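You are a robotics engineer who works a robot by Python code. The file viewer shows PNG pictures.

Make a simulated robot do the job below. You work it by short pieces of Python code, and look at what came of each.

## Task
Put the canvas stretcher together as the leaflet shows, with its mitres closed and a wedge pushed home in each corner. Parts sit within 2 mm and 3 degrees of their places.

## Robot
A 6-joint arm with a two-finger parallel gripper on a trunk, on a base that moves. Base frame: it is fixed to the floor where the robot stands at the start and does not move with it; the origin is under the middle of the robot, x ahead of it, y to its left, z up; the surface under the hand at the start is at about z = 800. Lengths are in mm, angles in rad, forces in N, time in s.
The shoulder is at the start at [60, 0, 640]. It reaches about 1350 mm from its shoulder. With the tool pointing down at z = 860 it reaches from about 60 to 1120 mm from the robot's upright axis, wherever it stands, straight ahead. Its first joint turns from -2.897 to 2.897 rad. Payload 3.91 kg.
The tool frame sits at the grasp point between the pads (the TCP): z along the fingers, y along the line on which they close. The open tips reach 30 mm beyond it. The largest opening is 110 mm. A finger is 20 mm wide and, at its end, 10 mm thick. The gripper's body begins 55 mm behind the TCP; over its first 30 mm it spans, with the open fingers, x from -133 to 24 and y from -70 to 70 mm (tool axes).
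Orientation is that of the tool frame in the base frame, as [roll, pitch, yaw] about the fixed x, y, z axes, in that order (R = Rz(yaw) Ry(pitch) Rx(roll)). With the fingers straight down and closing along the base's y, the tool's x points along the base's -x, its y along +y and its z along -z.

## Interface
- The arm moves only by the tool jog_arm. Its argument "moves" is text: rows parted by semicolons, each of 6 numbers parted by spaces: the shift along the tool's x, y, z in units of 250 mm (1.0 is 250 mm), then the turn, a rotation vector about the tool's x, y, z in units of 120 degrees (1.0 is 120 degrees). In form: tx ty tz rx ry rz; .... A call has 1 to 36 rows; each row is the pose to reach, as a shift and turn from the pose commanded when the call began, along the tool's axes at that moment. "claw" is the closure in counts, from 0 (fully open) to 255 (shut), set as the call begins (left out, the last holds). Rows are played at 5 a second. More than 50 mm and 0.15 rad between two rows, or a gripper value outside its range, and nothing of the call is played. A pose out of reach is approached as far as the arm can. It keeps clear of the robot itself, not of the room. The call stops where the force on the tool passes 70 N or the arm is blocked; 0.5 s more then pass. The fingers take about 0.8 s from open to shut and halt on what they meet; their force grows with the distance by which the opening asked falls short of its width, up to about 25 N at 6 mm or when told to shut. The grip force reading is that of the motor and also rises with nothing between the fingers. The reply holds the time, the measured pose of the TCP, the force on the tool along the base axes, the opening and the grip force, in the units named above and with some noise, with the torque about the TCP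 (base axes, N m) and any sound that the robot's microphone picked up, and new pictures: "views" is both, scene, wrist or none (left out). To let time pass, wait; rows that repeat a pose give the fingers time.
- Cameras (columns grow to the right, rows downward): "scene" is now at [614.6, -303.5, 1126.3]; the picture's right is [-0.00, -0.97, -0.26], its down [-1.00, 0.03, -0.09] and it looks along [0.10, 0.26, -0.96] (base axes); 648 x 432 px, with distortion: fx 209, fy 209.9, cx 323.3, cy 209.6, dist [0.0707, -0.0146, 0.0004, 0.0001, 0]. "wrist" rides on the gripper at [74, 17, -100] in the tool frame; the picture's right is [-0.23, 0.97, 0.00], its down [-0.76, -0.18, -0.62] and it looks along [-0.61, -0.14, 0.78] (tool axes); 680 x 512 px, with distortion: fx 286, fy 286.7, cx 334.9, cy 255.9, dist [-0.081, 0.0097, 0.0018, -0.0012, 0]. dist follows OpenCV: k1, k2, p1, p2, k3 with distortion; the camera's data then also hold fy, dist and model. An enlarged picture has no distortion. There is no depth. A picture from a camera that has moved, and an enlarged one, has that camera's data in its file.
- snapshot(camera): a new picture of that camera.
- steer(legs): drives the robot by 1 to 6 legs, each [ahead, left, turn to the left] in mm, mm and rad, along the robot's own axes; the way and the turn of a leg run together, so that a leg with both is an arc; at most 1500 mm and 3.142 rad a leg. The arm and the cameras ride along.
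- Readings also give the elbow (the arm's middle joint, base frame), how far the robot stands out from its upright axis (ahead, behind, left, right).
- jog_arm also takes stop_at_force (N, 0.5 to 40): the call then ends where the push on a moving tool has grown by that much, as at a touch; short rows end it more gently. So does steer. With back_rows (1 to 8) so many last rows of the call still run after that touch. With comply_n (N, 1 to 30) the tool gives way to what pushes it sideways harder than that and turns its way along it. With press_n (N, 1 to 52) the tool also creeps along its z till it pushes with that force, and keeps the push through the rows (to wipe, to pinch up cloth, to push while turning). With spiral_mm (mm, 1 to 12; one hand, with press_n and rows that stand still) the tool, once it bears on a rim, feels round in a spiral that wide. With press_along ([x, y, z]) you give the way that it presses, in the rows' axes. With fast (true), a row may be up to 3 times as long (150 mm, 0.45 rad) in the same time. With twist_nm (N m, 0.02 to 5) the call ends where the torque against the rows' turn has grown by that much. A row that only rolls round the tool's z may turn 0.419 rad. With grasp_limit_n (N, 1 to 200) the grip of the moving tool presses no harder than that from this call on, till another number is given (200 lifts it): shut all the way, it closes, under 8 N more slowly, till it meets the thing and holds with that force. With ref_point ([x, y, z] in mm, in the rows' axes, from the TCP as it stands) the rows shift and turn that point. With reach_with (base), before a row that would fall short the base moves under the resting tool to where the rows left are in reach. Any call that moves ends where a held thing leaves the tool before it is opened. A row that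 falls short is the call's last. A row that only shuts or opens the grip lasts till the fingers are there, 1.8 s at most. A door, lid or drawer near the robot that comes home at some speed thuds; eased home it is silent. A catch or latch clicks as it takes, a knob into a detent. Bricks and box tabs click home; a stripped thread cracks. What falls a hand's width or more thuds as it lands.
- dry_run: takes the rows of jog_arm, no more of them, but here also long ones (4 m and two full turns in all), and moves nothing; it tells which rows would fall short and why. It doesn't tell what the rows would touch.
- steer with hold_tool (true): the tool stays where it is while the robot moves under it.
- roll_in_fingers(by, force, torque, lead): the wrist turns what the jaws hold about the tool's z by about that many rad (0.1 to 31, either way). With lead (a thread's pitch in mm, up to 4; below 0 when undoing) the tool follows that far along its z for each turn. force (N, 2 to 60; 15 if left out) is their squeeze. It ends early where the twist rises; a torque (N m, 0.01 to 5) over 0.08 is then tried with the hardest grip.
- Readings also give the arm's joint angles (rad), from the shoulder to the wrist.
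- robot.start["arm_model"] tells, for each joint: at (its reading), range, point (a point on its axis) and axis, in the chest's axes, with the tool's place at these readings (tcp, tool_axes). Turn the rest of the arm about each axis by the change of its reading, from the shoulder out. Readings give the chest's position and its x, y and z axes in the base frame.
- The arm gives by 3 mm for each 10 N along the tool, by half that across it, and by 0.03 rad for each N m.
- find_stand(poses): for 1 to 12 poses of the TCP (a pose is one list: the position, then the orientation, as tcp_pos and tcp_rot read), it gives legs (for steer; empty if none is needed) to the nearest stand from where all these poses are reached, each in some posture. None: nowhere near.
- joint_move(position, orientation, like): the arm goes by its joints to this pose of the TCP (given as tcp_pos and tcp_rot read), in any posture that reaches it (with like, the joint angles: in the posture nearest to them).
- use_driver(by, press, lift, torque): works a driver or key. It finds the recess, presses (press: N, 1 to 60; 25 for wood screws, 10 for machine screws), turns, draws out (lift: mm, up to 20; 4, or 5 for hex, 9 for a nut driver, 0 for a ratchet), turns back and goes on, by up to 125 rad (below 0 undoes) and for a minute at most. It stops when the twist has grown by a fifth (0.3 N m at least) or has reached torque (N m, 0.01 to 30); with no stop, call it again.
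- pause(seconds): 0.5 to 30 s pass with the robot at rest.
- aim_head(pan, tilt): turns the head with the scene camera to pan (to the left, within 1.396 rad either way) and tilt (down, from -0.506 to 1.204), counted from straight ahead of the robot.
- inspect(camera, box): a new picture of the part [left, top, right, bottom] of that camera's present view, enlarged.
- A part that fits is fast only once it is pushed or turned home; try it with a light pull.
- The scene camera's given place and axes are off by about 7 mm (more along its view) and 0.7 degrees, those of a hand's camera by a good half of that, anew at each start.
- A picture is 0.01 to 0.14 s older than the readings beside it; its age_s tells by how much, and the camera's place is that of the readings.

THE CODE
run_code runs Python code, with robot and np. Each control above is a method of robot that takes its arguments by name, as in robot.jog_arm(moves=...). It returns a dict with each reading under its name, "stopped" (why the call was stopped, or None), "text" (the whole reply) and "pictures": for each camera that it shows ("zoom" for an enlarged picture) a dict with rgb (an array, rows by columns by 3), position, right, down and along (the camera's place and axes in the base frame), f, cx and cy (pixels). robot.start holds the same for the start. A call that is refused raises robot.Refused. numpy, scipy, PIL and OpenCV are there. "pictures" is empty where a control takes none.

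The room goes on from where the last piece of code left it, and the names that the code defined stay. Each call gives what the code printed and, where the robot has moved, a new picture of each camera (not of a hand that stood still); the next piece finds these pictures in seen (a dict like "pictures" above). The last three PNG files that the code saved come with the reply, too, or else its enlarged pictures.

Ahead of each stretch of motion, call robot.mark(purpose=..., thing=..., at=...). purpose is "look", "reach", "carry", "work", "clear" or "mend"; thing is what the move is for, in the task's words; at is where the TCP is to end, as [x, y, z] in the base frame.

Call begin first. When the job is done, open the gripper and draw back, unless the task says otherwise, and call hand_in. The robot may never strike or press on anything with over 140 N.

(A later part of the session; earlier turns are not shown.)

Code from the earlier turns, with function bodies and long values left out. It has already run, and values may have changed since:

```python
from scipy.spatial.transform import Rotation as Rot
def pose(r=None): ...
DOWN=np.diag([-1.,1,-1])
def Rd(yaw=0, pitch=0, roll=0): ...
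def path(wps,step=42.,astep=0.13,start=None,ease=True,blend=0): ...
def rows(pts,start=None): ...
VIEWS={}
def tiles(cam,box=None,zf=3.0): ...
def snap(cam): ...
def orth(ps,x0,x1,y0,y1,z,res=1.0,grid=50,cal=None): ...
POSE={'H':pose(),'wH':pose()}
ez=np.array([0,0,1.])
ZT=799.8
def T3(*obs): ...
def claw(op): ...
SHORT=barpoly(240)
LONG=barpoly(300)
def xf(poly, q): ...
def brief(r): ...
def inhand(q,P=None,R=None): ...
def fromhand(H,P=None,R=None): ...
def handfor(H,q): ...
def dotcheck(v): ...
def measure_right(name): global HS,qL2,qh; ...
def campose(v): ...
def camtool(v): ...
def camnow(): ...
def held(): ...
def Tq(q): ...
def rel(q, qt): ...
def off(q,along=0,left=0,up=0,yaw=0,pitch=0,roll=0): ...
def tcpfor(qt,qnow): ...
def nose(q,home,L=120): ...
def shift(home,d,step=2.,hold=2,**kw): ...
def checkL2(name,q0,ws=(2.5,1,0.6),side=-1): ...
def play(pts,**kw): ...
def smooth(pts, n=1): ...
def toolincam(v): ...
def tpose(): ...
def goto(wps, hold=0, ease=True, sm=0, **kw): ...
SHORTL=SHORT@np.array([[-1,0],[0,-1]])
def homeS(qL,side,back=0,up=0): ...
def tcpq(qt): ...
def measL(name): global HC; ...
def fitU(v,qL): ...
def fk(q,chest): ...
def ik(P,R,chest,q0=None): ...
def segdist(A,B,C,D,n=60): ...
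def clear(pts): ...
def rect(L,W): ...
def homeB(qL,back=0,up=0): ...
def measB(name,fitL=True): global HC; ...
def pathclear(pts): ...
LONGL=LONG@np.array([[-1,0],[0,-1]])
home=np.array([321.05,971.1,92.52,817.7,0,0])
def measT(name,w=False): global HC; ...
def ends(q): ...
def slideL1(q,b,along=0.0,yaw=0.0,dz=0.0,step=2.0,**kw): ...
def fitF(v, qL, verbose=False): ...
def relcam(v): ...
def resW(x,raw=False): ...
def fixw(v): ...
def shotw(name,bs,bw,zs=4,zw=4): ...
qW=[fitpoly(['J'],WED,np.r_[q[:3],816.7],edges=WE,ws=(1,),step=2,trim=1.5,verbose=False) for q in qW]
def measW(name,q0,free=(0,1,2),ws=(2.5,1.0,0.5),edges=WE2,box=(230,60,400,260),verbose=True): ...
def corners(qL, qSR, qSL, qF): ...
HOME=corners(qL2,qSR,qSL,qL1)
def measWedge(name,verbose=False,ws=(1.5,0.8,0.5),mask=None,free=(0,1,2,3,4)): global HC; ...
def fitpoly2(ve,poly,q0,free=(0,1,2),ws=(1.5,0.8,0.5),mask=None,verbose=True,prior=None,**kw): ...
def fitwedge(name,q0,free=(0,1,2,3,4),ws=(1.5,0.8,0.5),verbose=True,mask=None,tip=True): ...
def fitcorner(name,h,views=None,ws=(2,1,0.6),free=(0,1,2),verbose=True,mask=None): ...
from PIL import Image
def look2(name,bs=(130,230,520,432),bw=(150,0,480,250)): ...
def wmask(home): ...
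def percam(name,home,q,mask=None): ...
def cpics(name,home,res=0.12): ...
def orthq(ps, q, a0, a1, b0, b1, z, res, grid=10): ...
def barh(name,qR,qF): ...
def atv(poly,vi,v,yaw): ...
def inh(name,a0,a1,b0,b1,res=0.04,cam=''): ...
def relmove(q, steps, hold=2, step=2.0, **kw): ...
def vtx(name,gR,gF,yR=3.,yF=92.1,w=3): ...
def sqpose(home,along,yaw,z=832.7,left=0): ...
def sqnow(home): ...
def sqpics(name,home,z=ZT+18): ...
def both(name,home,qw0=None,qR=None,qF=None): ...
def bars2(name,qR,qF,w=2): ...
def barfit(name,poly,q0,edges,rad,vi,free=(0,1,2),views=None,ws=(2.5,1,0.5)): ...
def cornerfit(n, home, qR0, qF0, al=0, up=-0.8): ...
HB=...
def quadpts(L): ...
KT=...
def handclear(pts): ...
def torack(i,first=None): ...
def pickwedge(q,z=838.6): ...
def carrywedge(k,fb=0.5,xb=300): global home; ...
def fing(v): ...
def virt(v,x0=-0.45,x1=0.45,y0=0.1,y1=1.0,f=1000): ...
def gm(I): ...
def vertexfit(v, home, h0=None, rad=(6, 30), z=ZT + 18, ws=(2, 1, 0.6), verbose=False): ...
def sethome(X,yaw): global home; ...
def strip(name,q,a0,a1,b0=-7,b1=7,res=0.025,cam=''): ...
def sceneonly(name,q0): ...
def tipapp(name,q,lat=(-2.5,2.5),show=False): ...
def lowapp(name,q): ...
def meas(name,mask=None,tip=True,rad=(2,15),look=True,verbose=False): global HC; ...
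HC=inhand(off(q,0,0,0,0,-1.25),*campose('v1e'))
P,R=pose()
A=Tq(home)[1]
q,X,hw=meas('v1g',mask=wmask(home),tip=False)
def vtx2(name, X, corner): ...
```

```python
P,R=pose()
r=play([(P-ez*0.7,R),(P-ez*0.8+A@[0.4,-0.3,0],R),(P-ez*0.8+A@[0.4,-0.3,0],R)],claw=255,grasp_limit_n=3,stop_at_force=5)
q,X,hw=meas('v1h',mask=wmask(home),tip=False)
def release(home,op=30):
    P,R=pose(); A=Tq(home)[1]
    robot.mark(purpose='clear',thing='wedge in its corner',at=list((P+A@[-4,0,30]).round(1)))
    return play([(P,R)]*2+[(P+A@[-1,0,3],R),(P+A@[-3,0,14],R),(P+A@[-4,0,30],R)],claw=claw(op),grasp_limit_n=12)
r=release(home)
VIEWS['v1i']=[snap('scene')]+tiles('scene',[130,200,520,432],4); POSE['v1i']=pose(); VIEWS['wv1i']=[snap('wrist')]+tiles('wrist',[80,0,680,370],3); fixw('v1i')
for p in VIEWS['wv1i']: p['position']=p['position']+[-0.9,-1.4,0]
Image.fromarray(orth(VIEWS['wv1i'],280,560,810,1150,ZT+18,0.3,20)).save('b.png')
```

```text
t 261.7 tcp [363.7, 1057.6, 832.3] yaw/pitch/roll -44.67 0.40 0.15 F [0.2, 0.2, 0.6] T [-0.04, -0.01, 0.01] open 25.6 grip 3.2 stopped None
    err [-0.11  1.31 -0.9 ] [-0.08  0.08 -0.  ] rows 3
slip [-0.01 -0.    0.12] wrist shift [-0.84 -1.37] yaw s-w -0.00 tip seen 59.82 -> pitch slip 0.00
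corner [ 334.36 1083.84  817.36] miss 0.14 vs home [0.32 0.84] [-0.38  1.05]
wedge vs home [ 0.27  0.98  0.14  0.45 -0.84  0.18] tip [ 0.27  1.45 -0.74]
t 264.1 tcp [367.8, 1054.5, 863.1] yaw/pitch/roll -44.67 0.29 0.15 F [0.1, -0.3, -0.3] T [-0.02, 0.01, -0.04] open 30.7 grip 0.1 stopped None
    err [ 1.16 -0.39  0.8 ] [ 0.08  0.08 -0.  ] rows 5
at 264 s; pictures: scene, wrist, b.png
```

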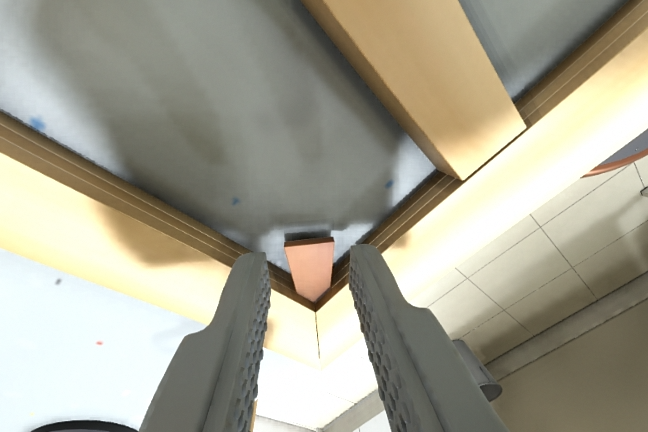

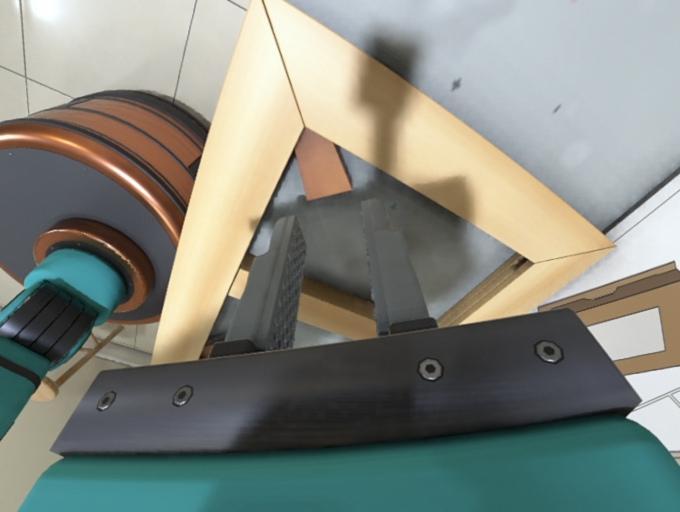

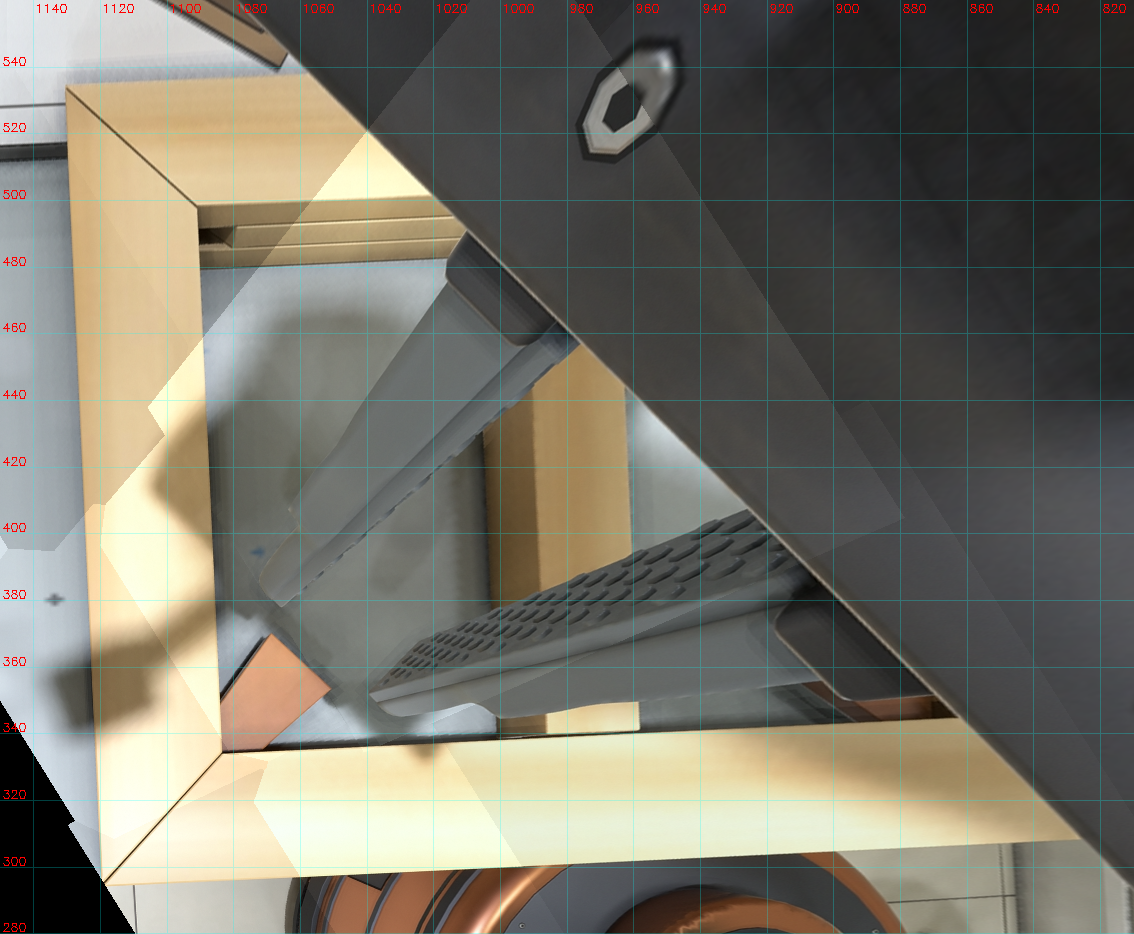

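```python
def handclear(pts):
    d=np.array([[k.query(P+HB@R.T)[0].min() for k in KT] for P,R in pts]); print('hand clearance leaflet 1, 2, label',d.min(0).round(0),'at rows',d.argmin(0)); return d.min()
def torack(i,first=None,fb=0.5,xb=300):
    G=xf([[0.3,0]],qW[i])[0]; G[2]=838.3; Rg=Rd(qW[i][2]+180); P,R=tpose()
    e=Rot.from_matrix(R@DOWN.T).as_euler('ZYX',degrees=True)[0]; y0=(e+90)%360-90; y=qW[i][2]+180
    robot.mark(purpose='reach',thing='wedge on the rack',at=list(G.round(1)))
    wps=[(P+first,Rd(y0+(y-y0)*0.05),45),((xb,660,965),Rd(y0+(y-y0)*fb),47),((330,200,965),Rd(y0+(y-y0)*0.9),47),((470,-10,950),Rg,47),(G+[-30,12,75],Rg,47),(G+[2,0,38],Rg,30)]
    pts=smooth(path(wps,start=(P,R)),2); t=robot.dry_run(moves=rows(pts,(P,R)))['text']; print(len(pts),t); pathclear(pts); c=handclear(pts)
    return wps,(len(pts)<=36 and c>40 and 'every row' in t)
wps,ok=torack(2,np.array([-10,-35,55]))
def lookrack(name,q0):
    VIEWS[name]=[snap('scene')]+tiles('scene',[200,150,450,432],4); POSE[name]=pose(); VIEWS['w'+name]=[snap('wrist')]+tiles('wrist',[215,10,420,280],4); fixw(name)
    q=fitwedge(name,q0,free=(0,1,2,3),ws=(2,1,0.5)); P,R=tpose(); print('moved',rel(q,q0),'butt in tool',(R.T@(Tq(q)[0]-P)).round(2)); Image.fromarray(VIEWS[name][1]['rgb']).save('a.png'); return q
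if ok:
    r=goto(wps,sm=2,claw=claw(36)); qg=lookrack('H5',qW[2])
```

```text
32 every row is in reach
min clearance forearm/upper arm, leaflet 1, 2: [202. 334. 324. 544.] joint 7 -2.43 1.84
hand clearance leaflet 1, 2, label [55. 95. 90.] at rows [23  0 31]
t 272.0 tcp [648.7, -90.8, 877.4] yaw/pitch/roll 91.08 0.06 -0.44 F [-0.6, 0.0, 0.5] T [0.01, -0.02, 0.03] open 35.6 grip 0.1 stopped None
    true [648.91 -91.52 876.78] err [-1.18 -1.16  0.48] [ 0.05 -0.57 -0.  ] rows 32
fit [647.79 -90.03 -88.88 817.08   0.     0.  ] | H5(0-1):50/0.05 H5(4-5):50/0.01 H5(5-0):21/-0.17 H5(1-4):10/-0.18 wH5(0-1):50/-0.10 wH5(4-5):50/-0.06 wH5(5-0):21/-0.01 wH5(2-3):6/-0.16
moved [-0.04 -0.29  0.38  0.03 -0.    0.  ] butt in tool [-1.47  1.69 59.68]
at 272 s; pictures: scene, wrist, a.png
```

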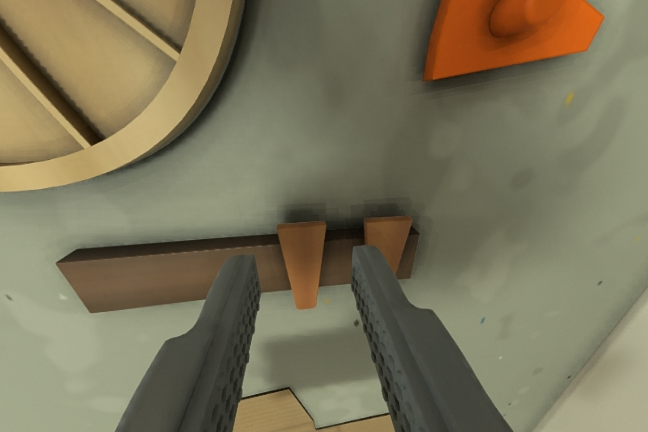

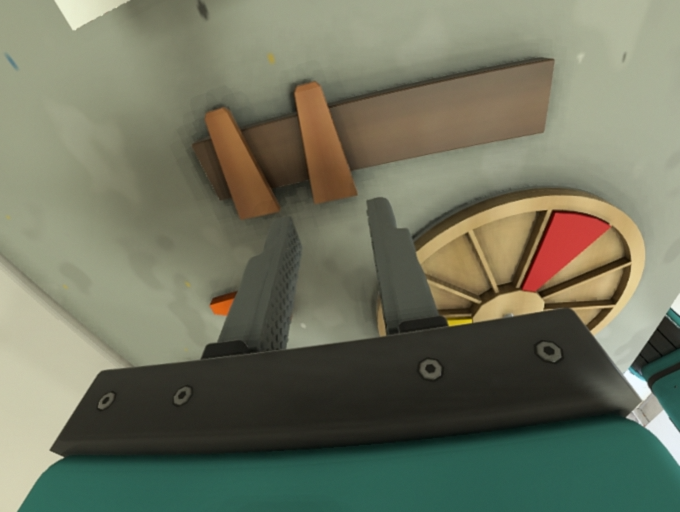

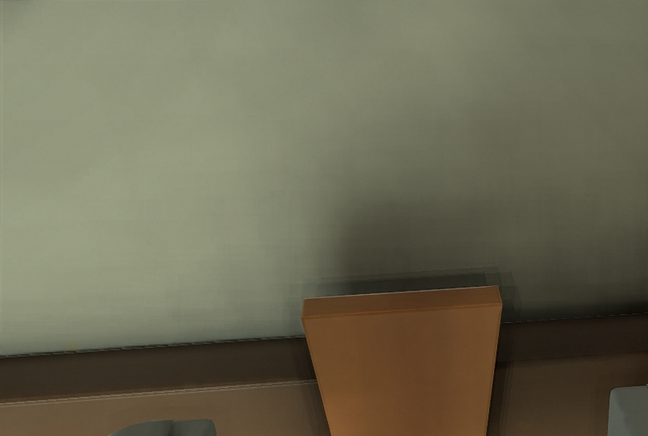

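```python
def pickwedge(q,z=838.4,dx=0):
    G=xf([[0.3,0]],q)[0]; G[2]=z; Rg=Rd(q[2]+180); G=G-Rg[:,1]*0.46+[dx,0,0]
    r=goto([(G+ez*14,Rg,12),(G,Rg,5)],hold=2,ease=False); P,R=tpose(); d=R.T@(Tq(q)[0]-P); print('butt in tool',d.round(2)); return d
def closewedge(name,q0):
    global HC
    P,R=pose(); r=play([(P,R)]*3,claw=255,grasp_limit_n=10)
    VIEWS[name]=[snap('scene')]+tiles('scene',[230,230,400,432],4); POSE[name]=pose(); VIEWS['w'+name]=[snap('wrist')]+tiles('wrist',[215,10,400,250],5); fixw(name)
    q=fitwedge(name,q0,free=(0,1,2,3),ws=(2.5,1.5,0.8,0.5)); HC=inhand(q,*campose(name)); P,R=tpose()
    print('moved',rel(q,q0),'tip',tipapp(name,q),'low',lowapp(name,q),'butt in tool',(R.T@(Tq(q)[0]-P)).round(2)); Image.fromarray(VIEWS[name][1]['rgb']).save('a.png'); return q
d=pickwedge(qg)
if abs(d[1]-0.46)<1.2: qh2=closewedge('H7',qg)
```

```text
t 273.5 tcp [649.9, -88.7, 839.1] yaw/pitch/roll 91.25 0.06 0.15 F [0.5, -0.1, 0.1] T [0.01, 0.06, -0.02] open 35.6 grip 0.0 stopped None
    ['mean force: [-0.46, 0.09, 0.0]']
    true [648.91 -89.4  838.43] err [0.65 0.91 0.03] [ 0.09 -0.01 -0.03] rows 7
butt in tool [ 0.64  1.13 21.35]
t 274.9 tcp [650.0, -88.7, 839.1] yaw/pitch/roll 91.08 0.34 0.21 F [0.6, 0.1, -0.2] T [0.0, 0.03, 0.02] open 25.1 grip 8.7 stopped None
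    ['mean force: [-0.11, -0.18, 0.05]']
    err [0.1 0.  0. ] [ 0.29  0.06 -0.17] rows 3
fit [649.06 -90.86 -89.68 817.29   0.     0.  ] | H7(0-1):49/-0.03 H7(4-5):49/-0.11 H7(5-0):21/0.00 H7(1-4):10/0.13 wH7(0-1):43/-0.11 wH7(4-5):49/-0.03 wH7(5-0):20/-0.06 wH7(2-3):6/-0.11
moved [ 0.85  1.25  0.2  -0.8  -0.    0.  ] tip 60.2 low -5.02 butt in tool [ 1.09  0.46 21.02]
at 275 s; pictures: scene, wrist, a.png
```

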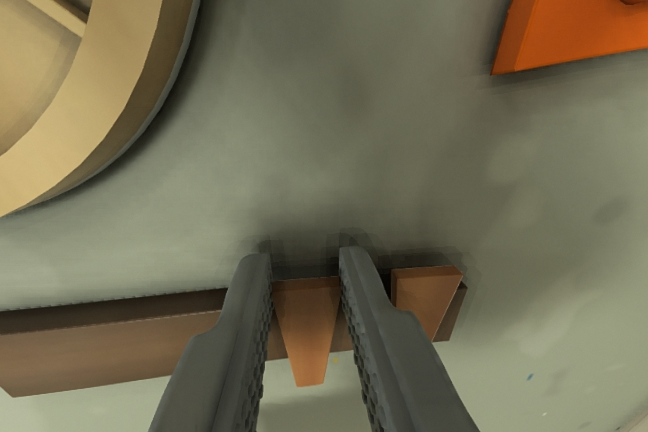

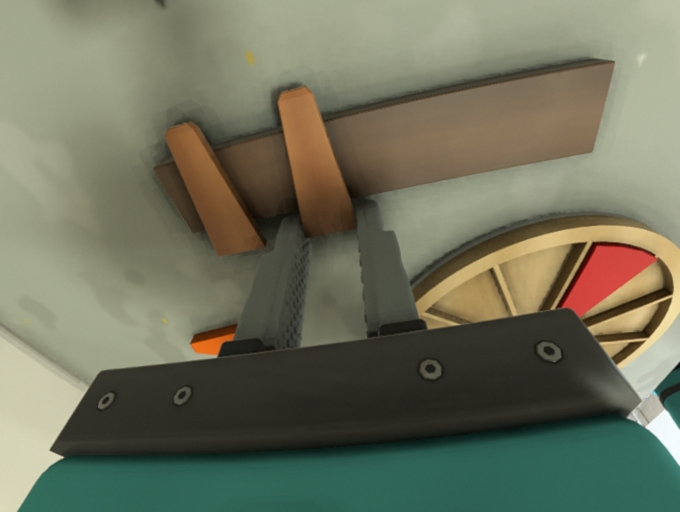

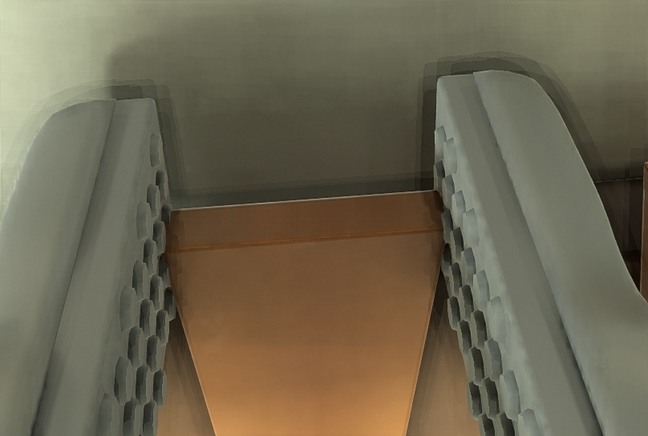

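```python
HC=inhand(off(qh2,0,0,0,0,0.2),*campose('H7'))
HOME['BR']=sethome(np.array([508.3,867.6]),-42.6); print(HOME['BR'])
wps,n=carrywedge('BR',fb=0.6,xb=330)
c=handclear([tcpq(off(home,1,0,0))])
```

```text
[478.85611652 894.67503879 -42.6        811.18521378  -0.           0.        ]
32 every row is in reach
min clearance forearm/upper arm, leaflet 1, 2: [197. 331. 235. 555.] joint 7 -2.45 -1.42
hand clearance leaflet 1, 2, label [60. 41. 72.] at rows [ 8 31  0]
hand clearance leaflet 1, 2, label [130.  11. 964.] at rows [0 0 0]
at 275 s; pictures: scene, wrist
```

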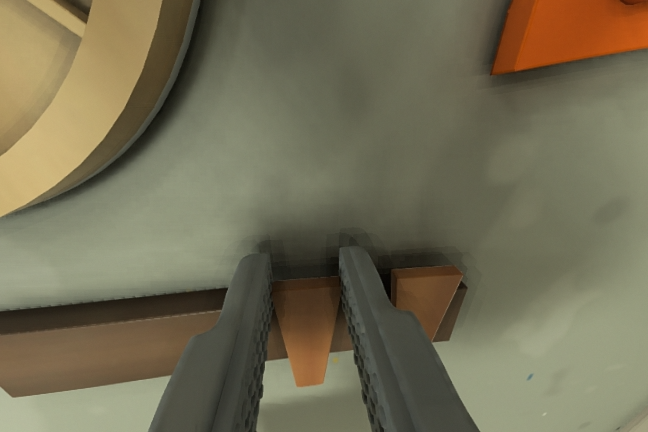

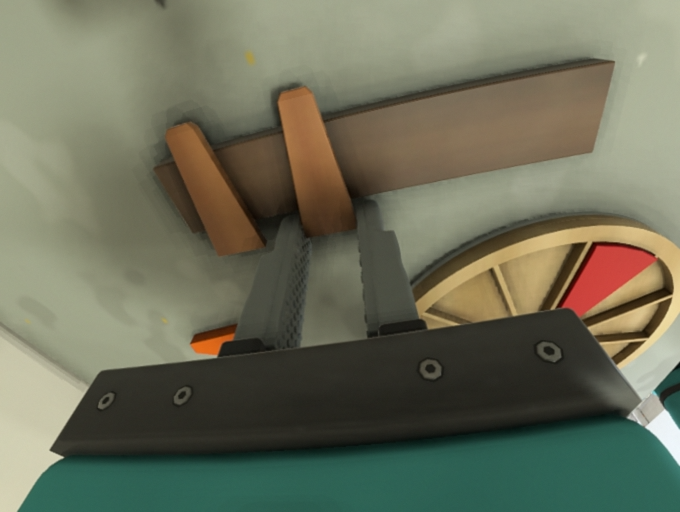

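```python
r=goto(wps,sm=2)
q,X,hw=meas('v2a',rad=(9,24),verbose=True); cpics('v2a',home)
```

```text
t 282.8 tcp [453.7, 917.8, 848.4] yaw/pitch/roll 138.17 0.52 0.21 F [0.1, -0.3, 0.4] T [0.01, 0.0, -0.01] open 25.1 grip 8.8 stopped None
    true [453.21 917.33 847.92] err [-0.99 -0.68 -4.3 ] [ 0.07  0.01 -0.05] rows 32
fit [452.78 916.85 -42.68 826.89  -0.05   0.04] | v2a(0-1):49/-0.06 v2a(4-5):49/-0.07 v2a(5-0):21/-0.02
fit [453.42 916.4  -42.59 826.89  -0.05   0.04] | wv2a(0-1):42/-0.07 wv2a(4-5):50/-0.07 wv2a(5-0):20/-0.02
fit [479.13 894.04 -42.6  817.69  -0.     0.  ] | wv2a(0-1):35/-0.00 wv2a(1-2):43/0.00
fit [478.83 894.39 -42.6  817.69  -0.     0.  ] | v2a(0-1):14/-0.00 v2a(1-2):11/-0.01
slip [-0.59 -0.17 -0.03] wrist shift [-0.42  0.21] yaw s-w -0.09 tip seen 59.0 -> pitch slip -0.38
corner [508.61 867.   817.46] miss 0.02 vs home [ 0.63 -0.28] [ 0.18 -0.23]
wedge vs home [-33.87  -1.33  15.7   -0.08  -0.05   0.04] tip [-33.87  -1.41  15.65]
at 283 s; pictures: scene, wrist, o.png, s.png
```

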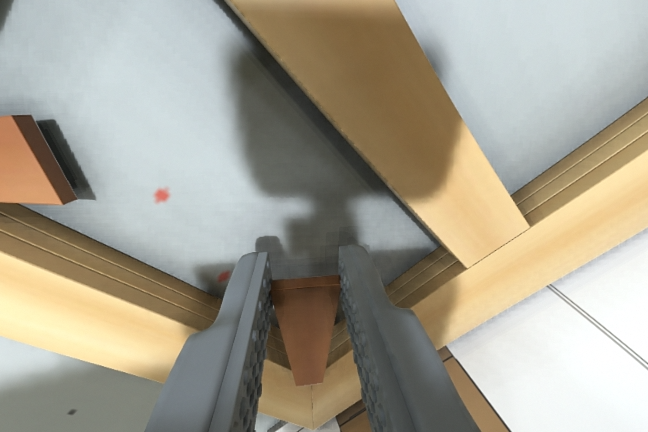

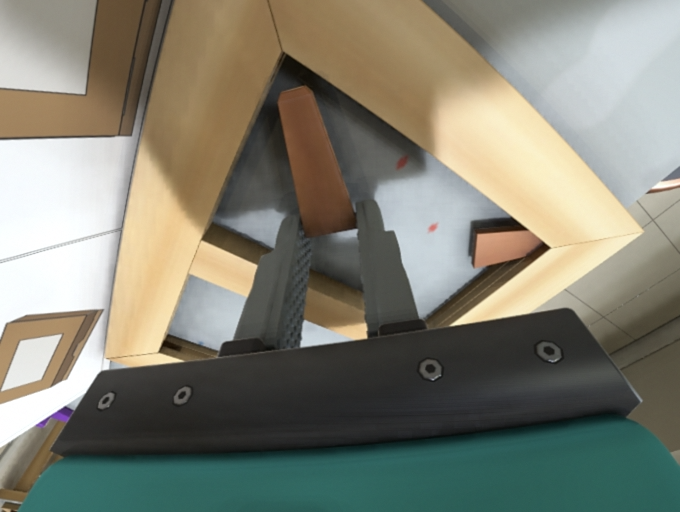

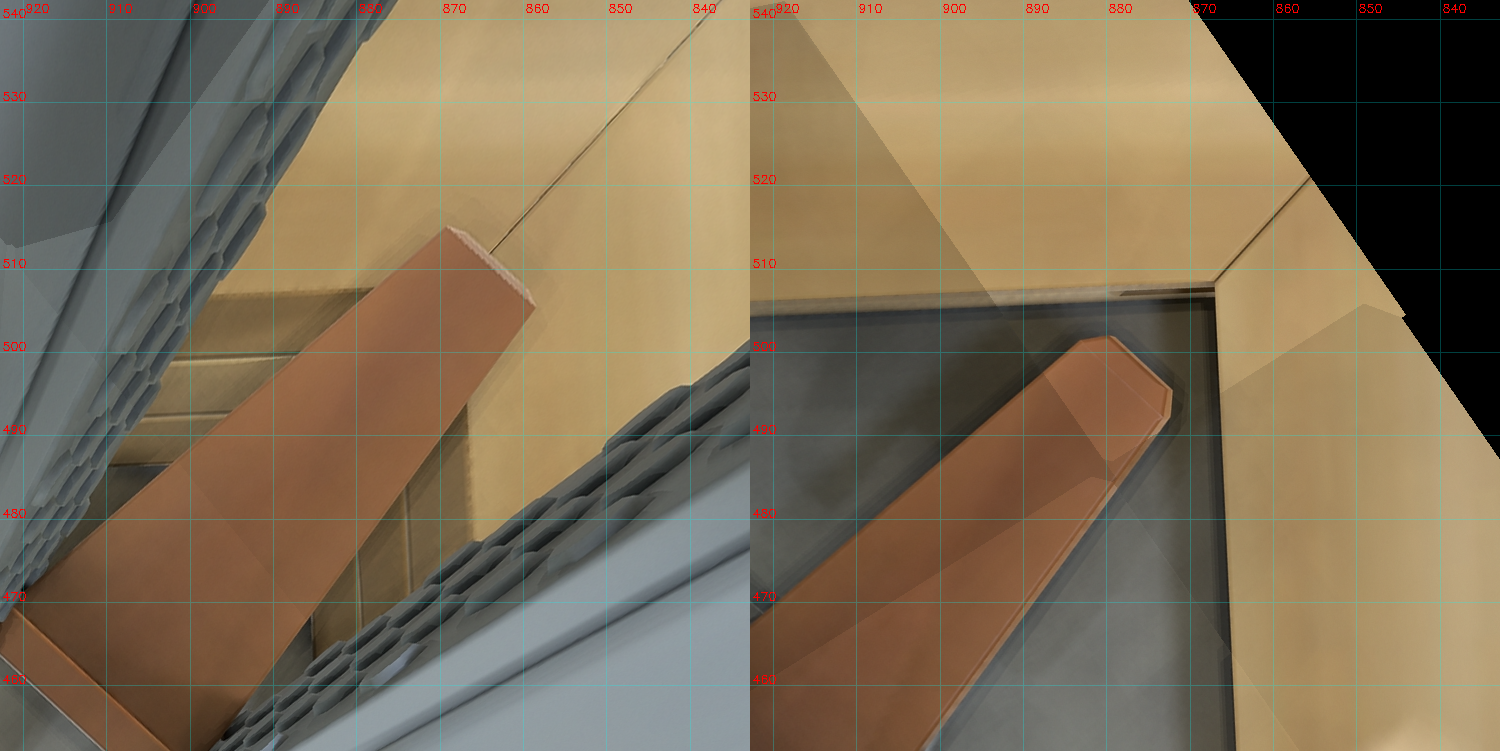

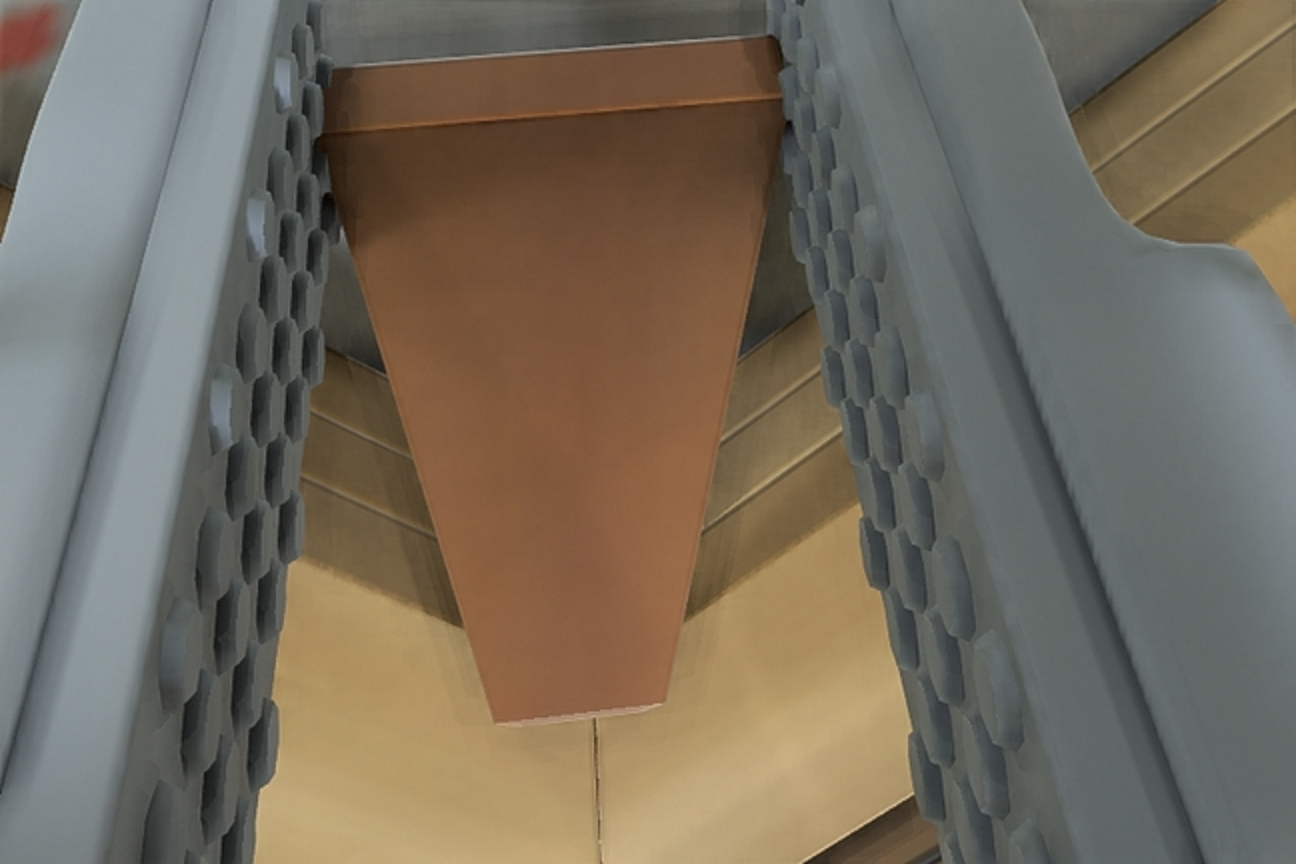

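```python
HOME['BR']=sethome(X,-42.6)
Pa,Ra=tcpq(off(home,-31,0,8)); Pb,Rb=tcpq(off(home,-28.8,0,0.4))
r=goto([(Pa,Ra,5),(Pb,Rb,3)],hold=2,ease=False)
q,X,hw=meas('v2b'); cpics('v2b',home); Image.fromarray(np.hstack([strip('v2b',q,-7,3),strip('v2b',q,55,65)])).save('a.png')
```

```text
t 284.2 tcp [457.4, 914.4, 831.9] yaw/pitch/roll 138.17 0.52 0.21 F [-0.2, 0.7, -0.2] T [0.01, -0.04, -0.03] open 25.1 grip 8.7 stopped None
    ['mean force: [0.4, -0.18, -0.01]']
    true [457.21 914.22 833.34] err [-0.94 -0.08  0.72] [ 0.04  0.02 -0.08] rows 7
slip [-0.    0.02 -0.06] wrist shift [-0.44  0.06] yaw s-w -0.15 tip seen 59.85 -> pitch slip 0.01
corner [508.28 867.28 817.21] miss 0.04 vs home [-0.42 -0.12] [-1.6 -0. ]
wedge vs home [-29.46  -0.66   1.12  -0.14  -0.04   0.02] tip [-29.46  -0.81   1.08]
at 284 s; pictures: scene, wrist, o.png, s.png, a.png
```

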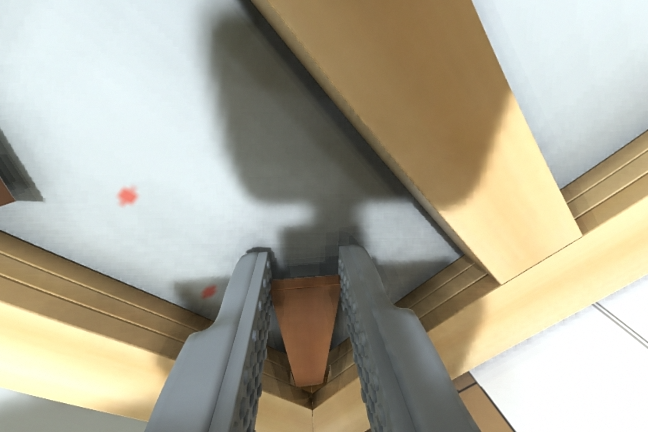

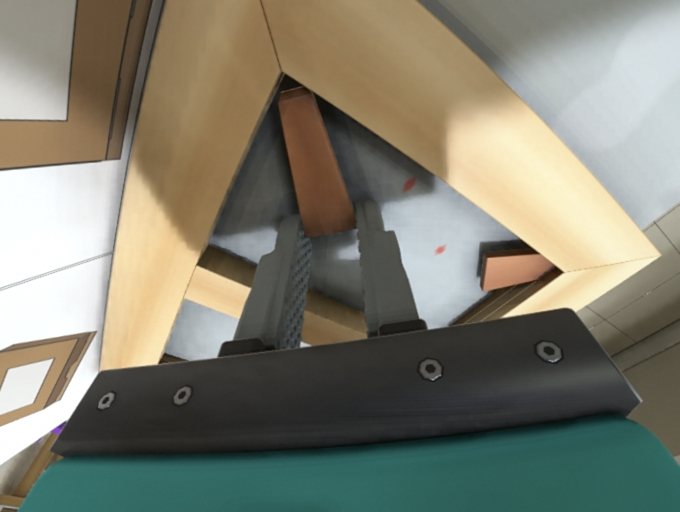

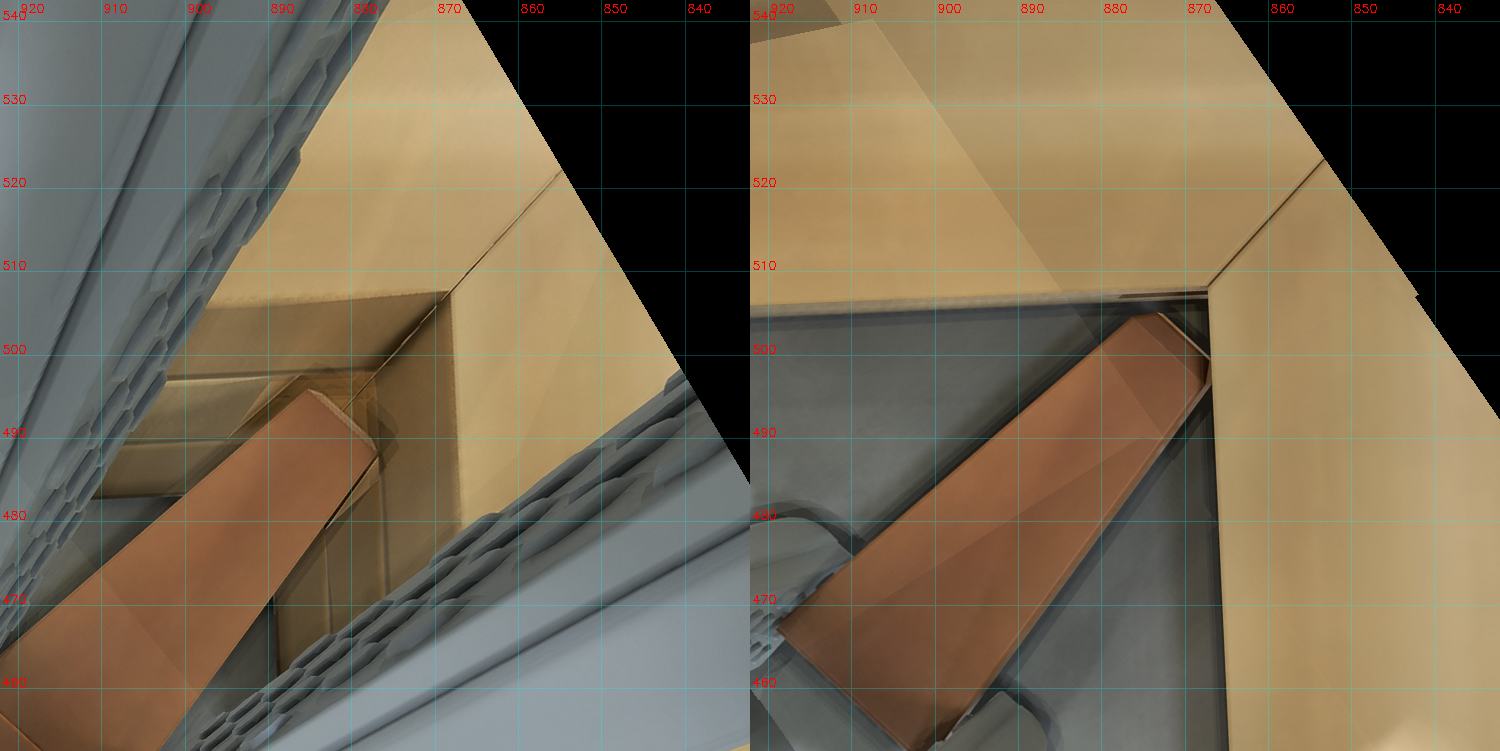

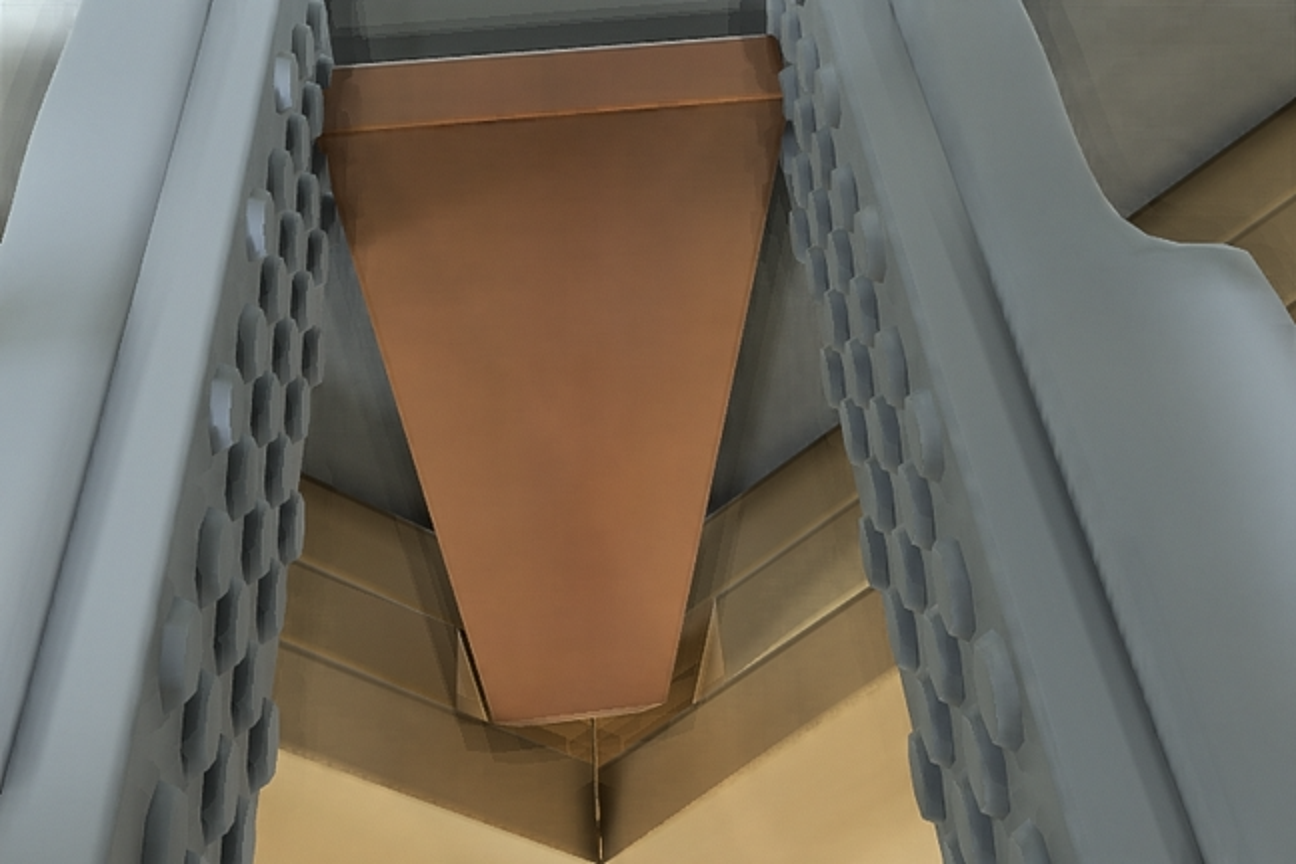

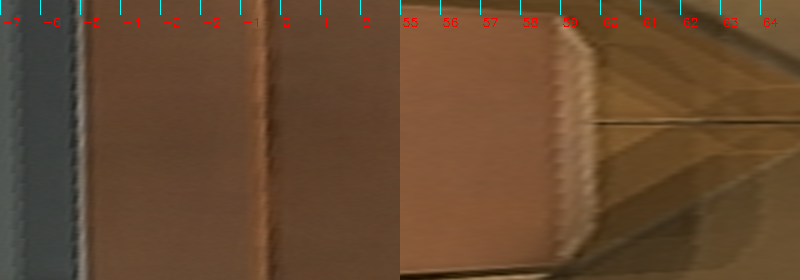

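```python
HOME['BR']=sethome(X,-42.6); d=rel(q,home); print(d)
r=relmove(q,[(1.0,-d[1]*0.8,-0.1-d[2],0.1,0,0)],step=1.0)
q,X,hw=meas('v2c'); cpics('v2c',home)
```

```text
[-29.02  -0.64   1.12  -0.14  -0.04   0.02]
t 285.1 tcp [458.0, 914.8, 831.0] yaw/pitch/roll 138.17 0.52 0.21 F [0.1, -0.1, 0.2] T [-0.03, -0.05, 0.03] open 25.1 grip 9.3 stopped None
    ['mean force: [-0.09, 0.09, 0.13]']
    err [-0.48  0.7   0.32] [-0.   0.  -0.1] rows 4
slip [-0.   -0.02  0.08] wrist shift [-0.42  0.05] yaw s-w -0.03 tip seen 59.85 -> pitch slip 0.01
corner [508.4  867.26 817.41] miss 0.01 vs home [0.12 0.02] [-0.6   0.08]
wedge vs home [-28.09  -0.33  -0.58  -0.06  -0.04   0.03] tip [-28.09  -0.39  -0.62]
at 285 s; pictures: scene, wrist, o.png, s.png
```

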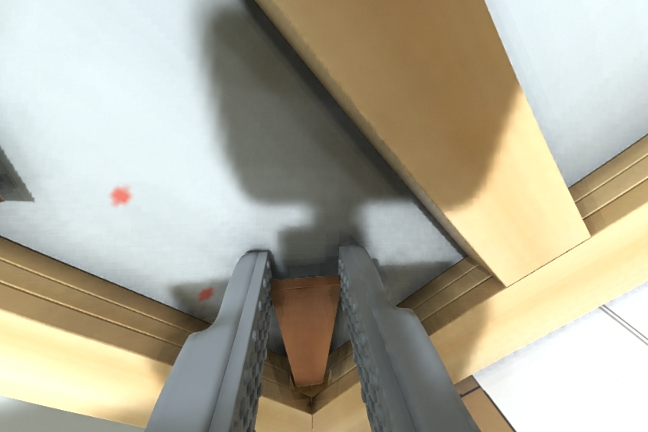

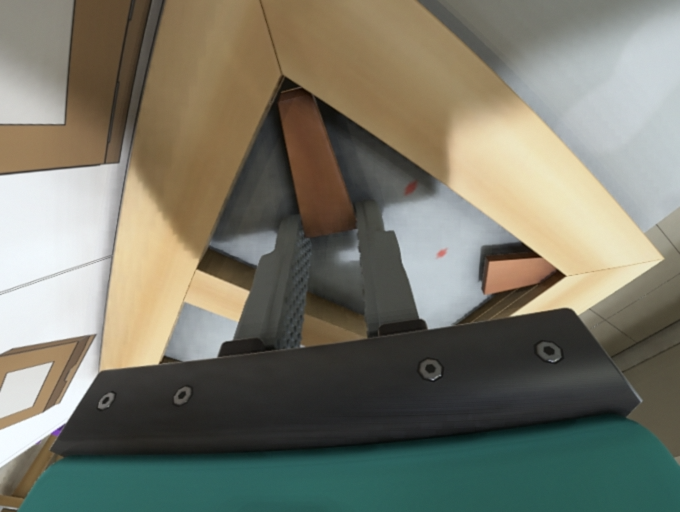

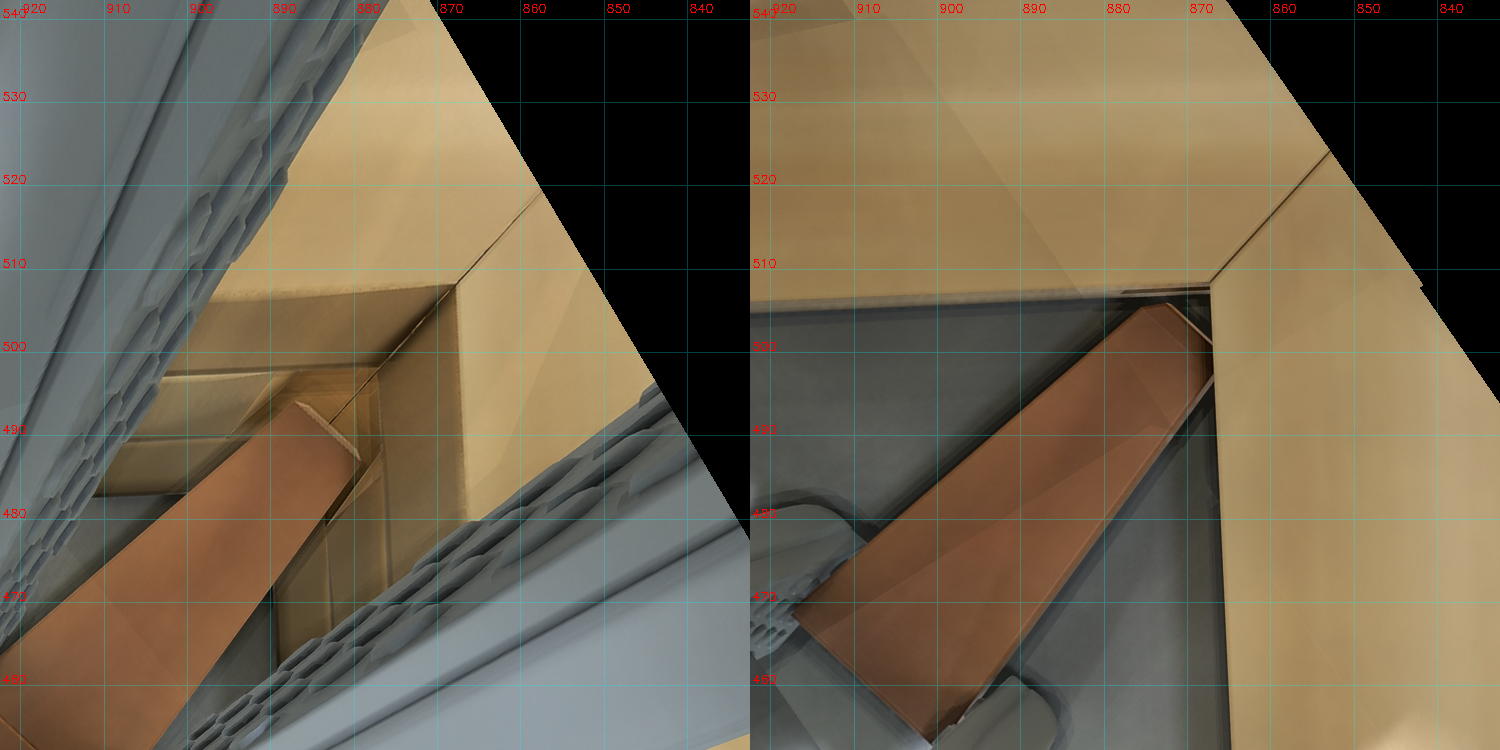

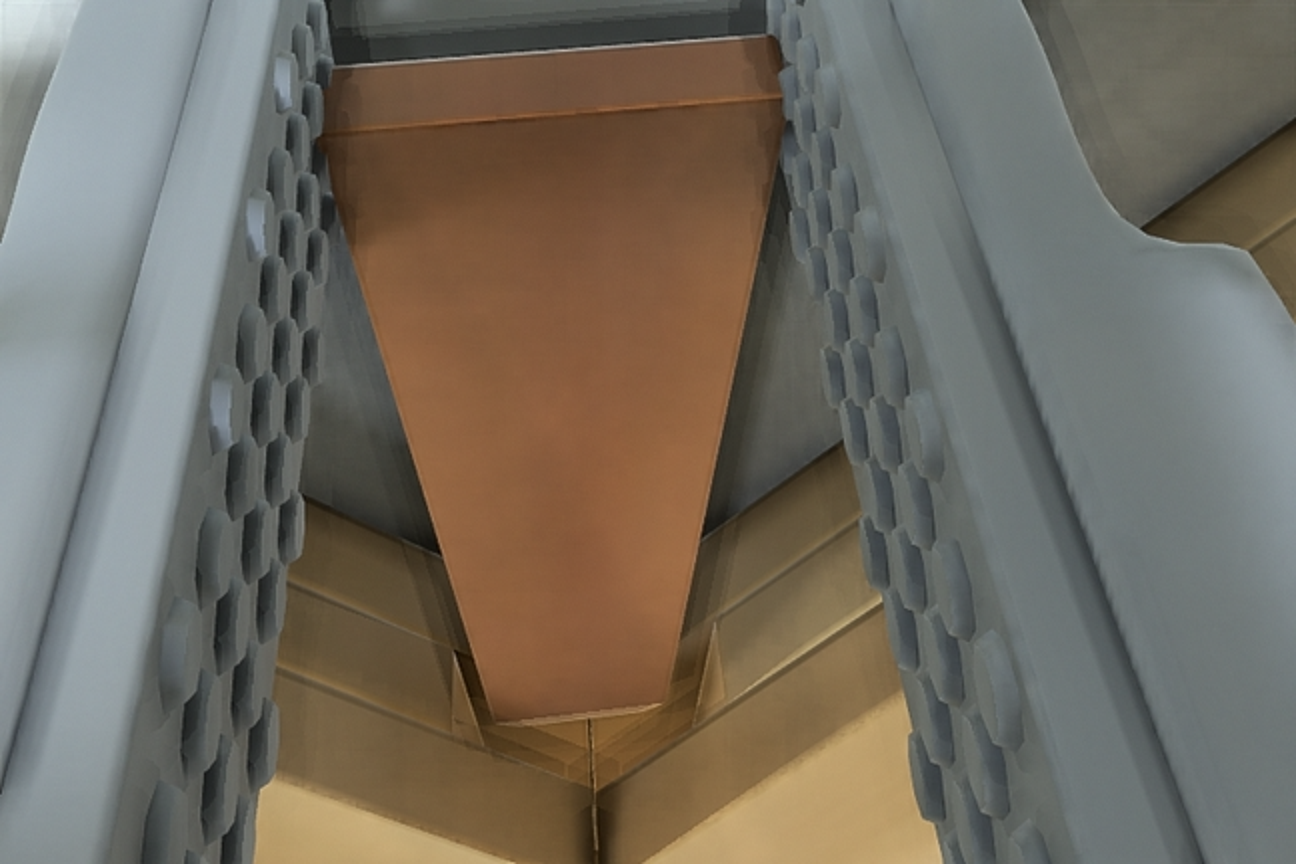

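```python
robot.mark(purpose='work',thing='push the wedge into the back right corner',at=list(tcpq(home)[0].round(1)))
r=relmove(q,[(0.3,0.2,0.55,0,0,0),(1.5,0.3,0.6,0,0,0),(8,0.3,0.6,0,0,0)],step=1.7,stop_at_force=4,claw=255,grasp_limit_n=3)
q,X,hw=meas('v2d',mask=wmask(home)); cpics('v2d',home); Image.fromarray(strip('v2d',q,45,70)).save('a.png')
```

```text
t 286.7 tcp [464.6, 909.4, 831.1] yaw/pitch/roll 138.52 0.06 0.32 F [0.0, -0.8, 0.2] T [-0.02, 0.02, 0.01] open 25.2 grip 3.6 stopped None
    ['mean force: [0.31, 0.01, 0.45]']
    err [ 0.51 -0.2  -0.5 ] [-0.39 -0.27  0.34] rows 7
slip [ 0.01 -0.04  0.12] wrist shift [-0.41  0.05] yaw s-w 0.09 tip seen 59.0 -> pitch slip -0.38
corner [508.17 867.28 817.54] miss 0.31 vs home [-0.07 -0.26] [-0.35  0.08]
wedge vs home [-20.01   0.33  -0.53   0.44   0.33  -0.11] tip [-20.01   0.79  -0.18]
at 287 s; pictures: scene, wrist, o.png, s.png, a.png
```

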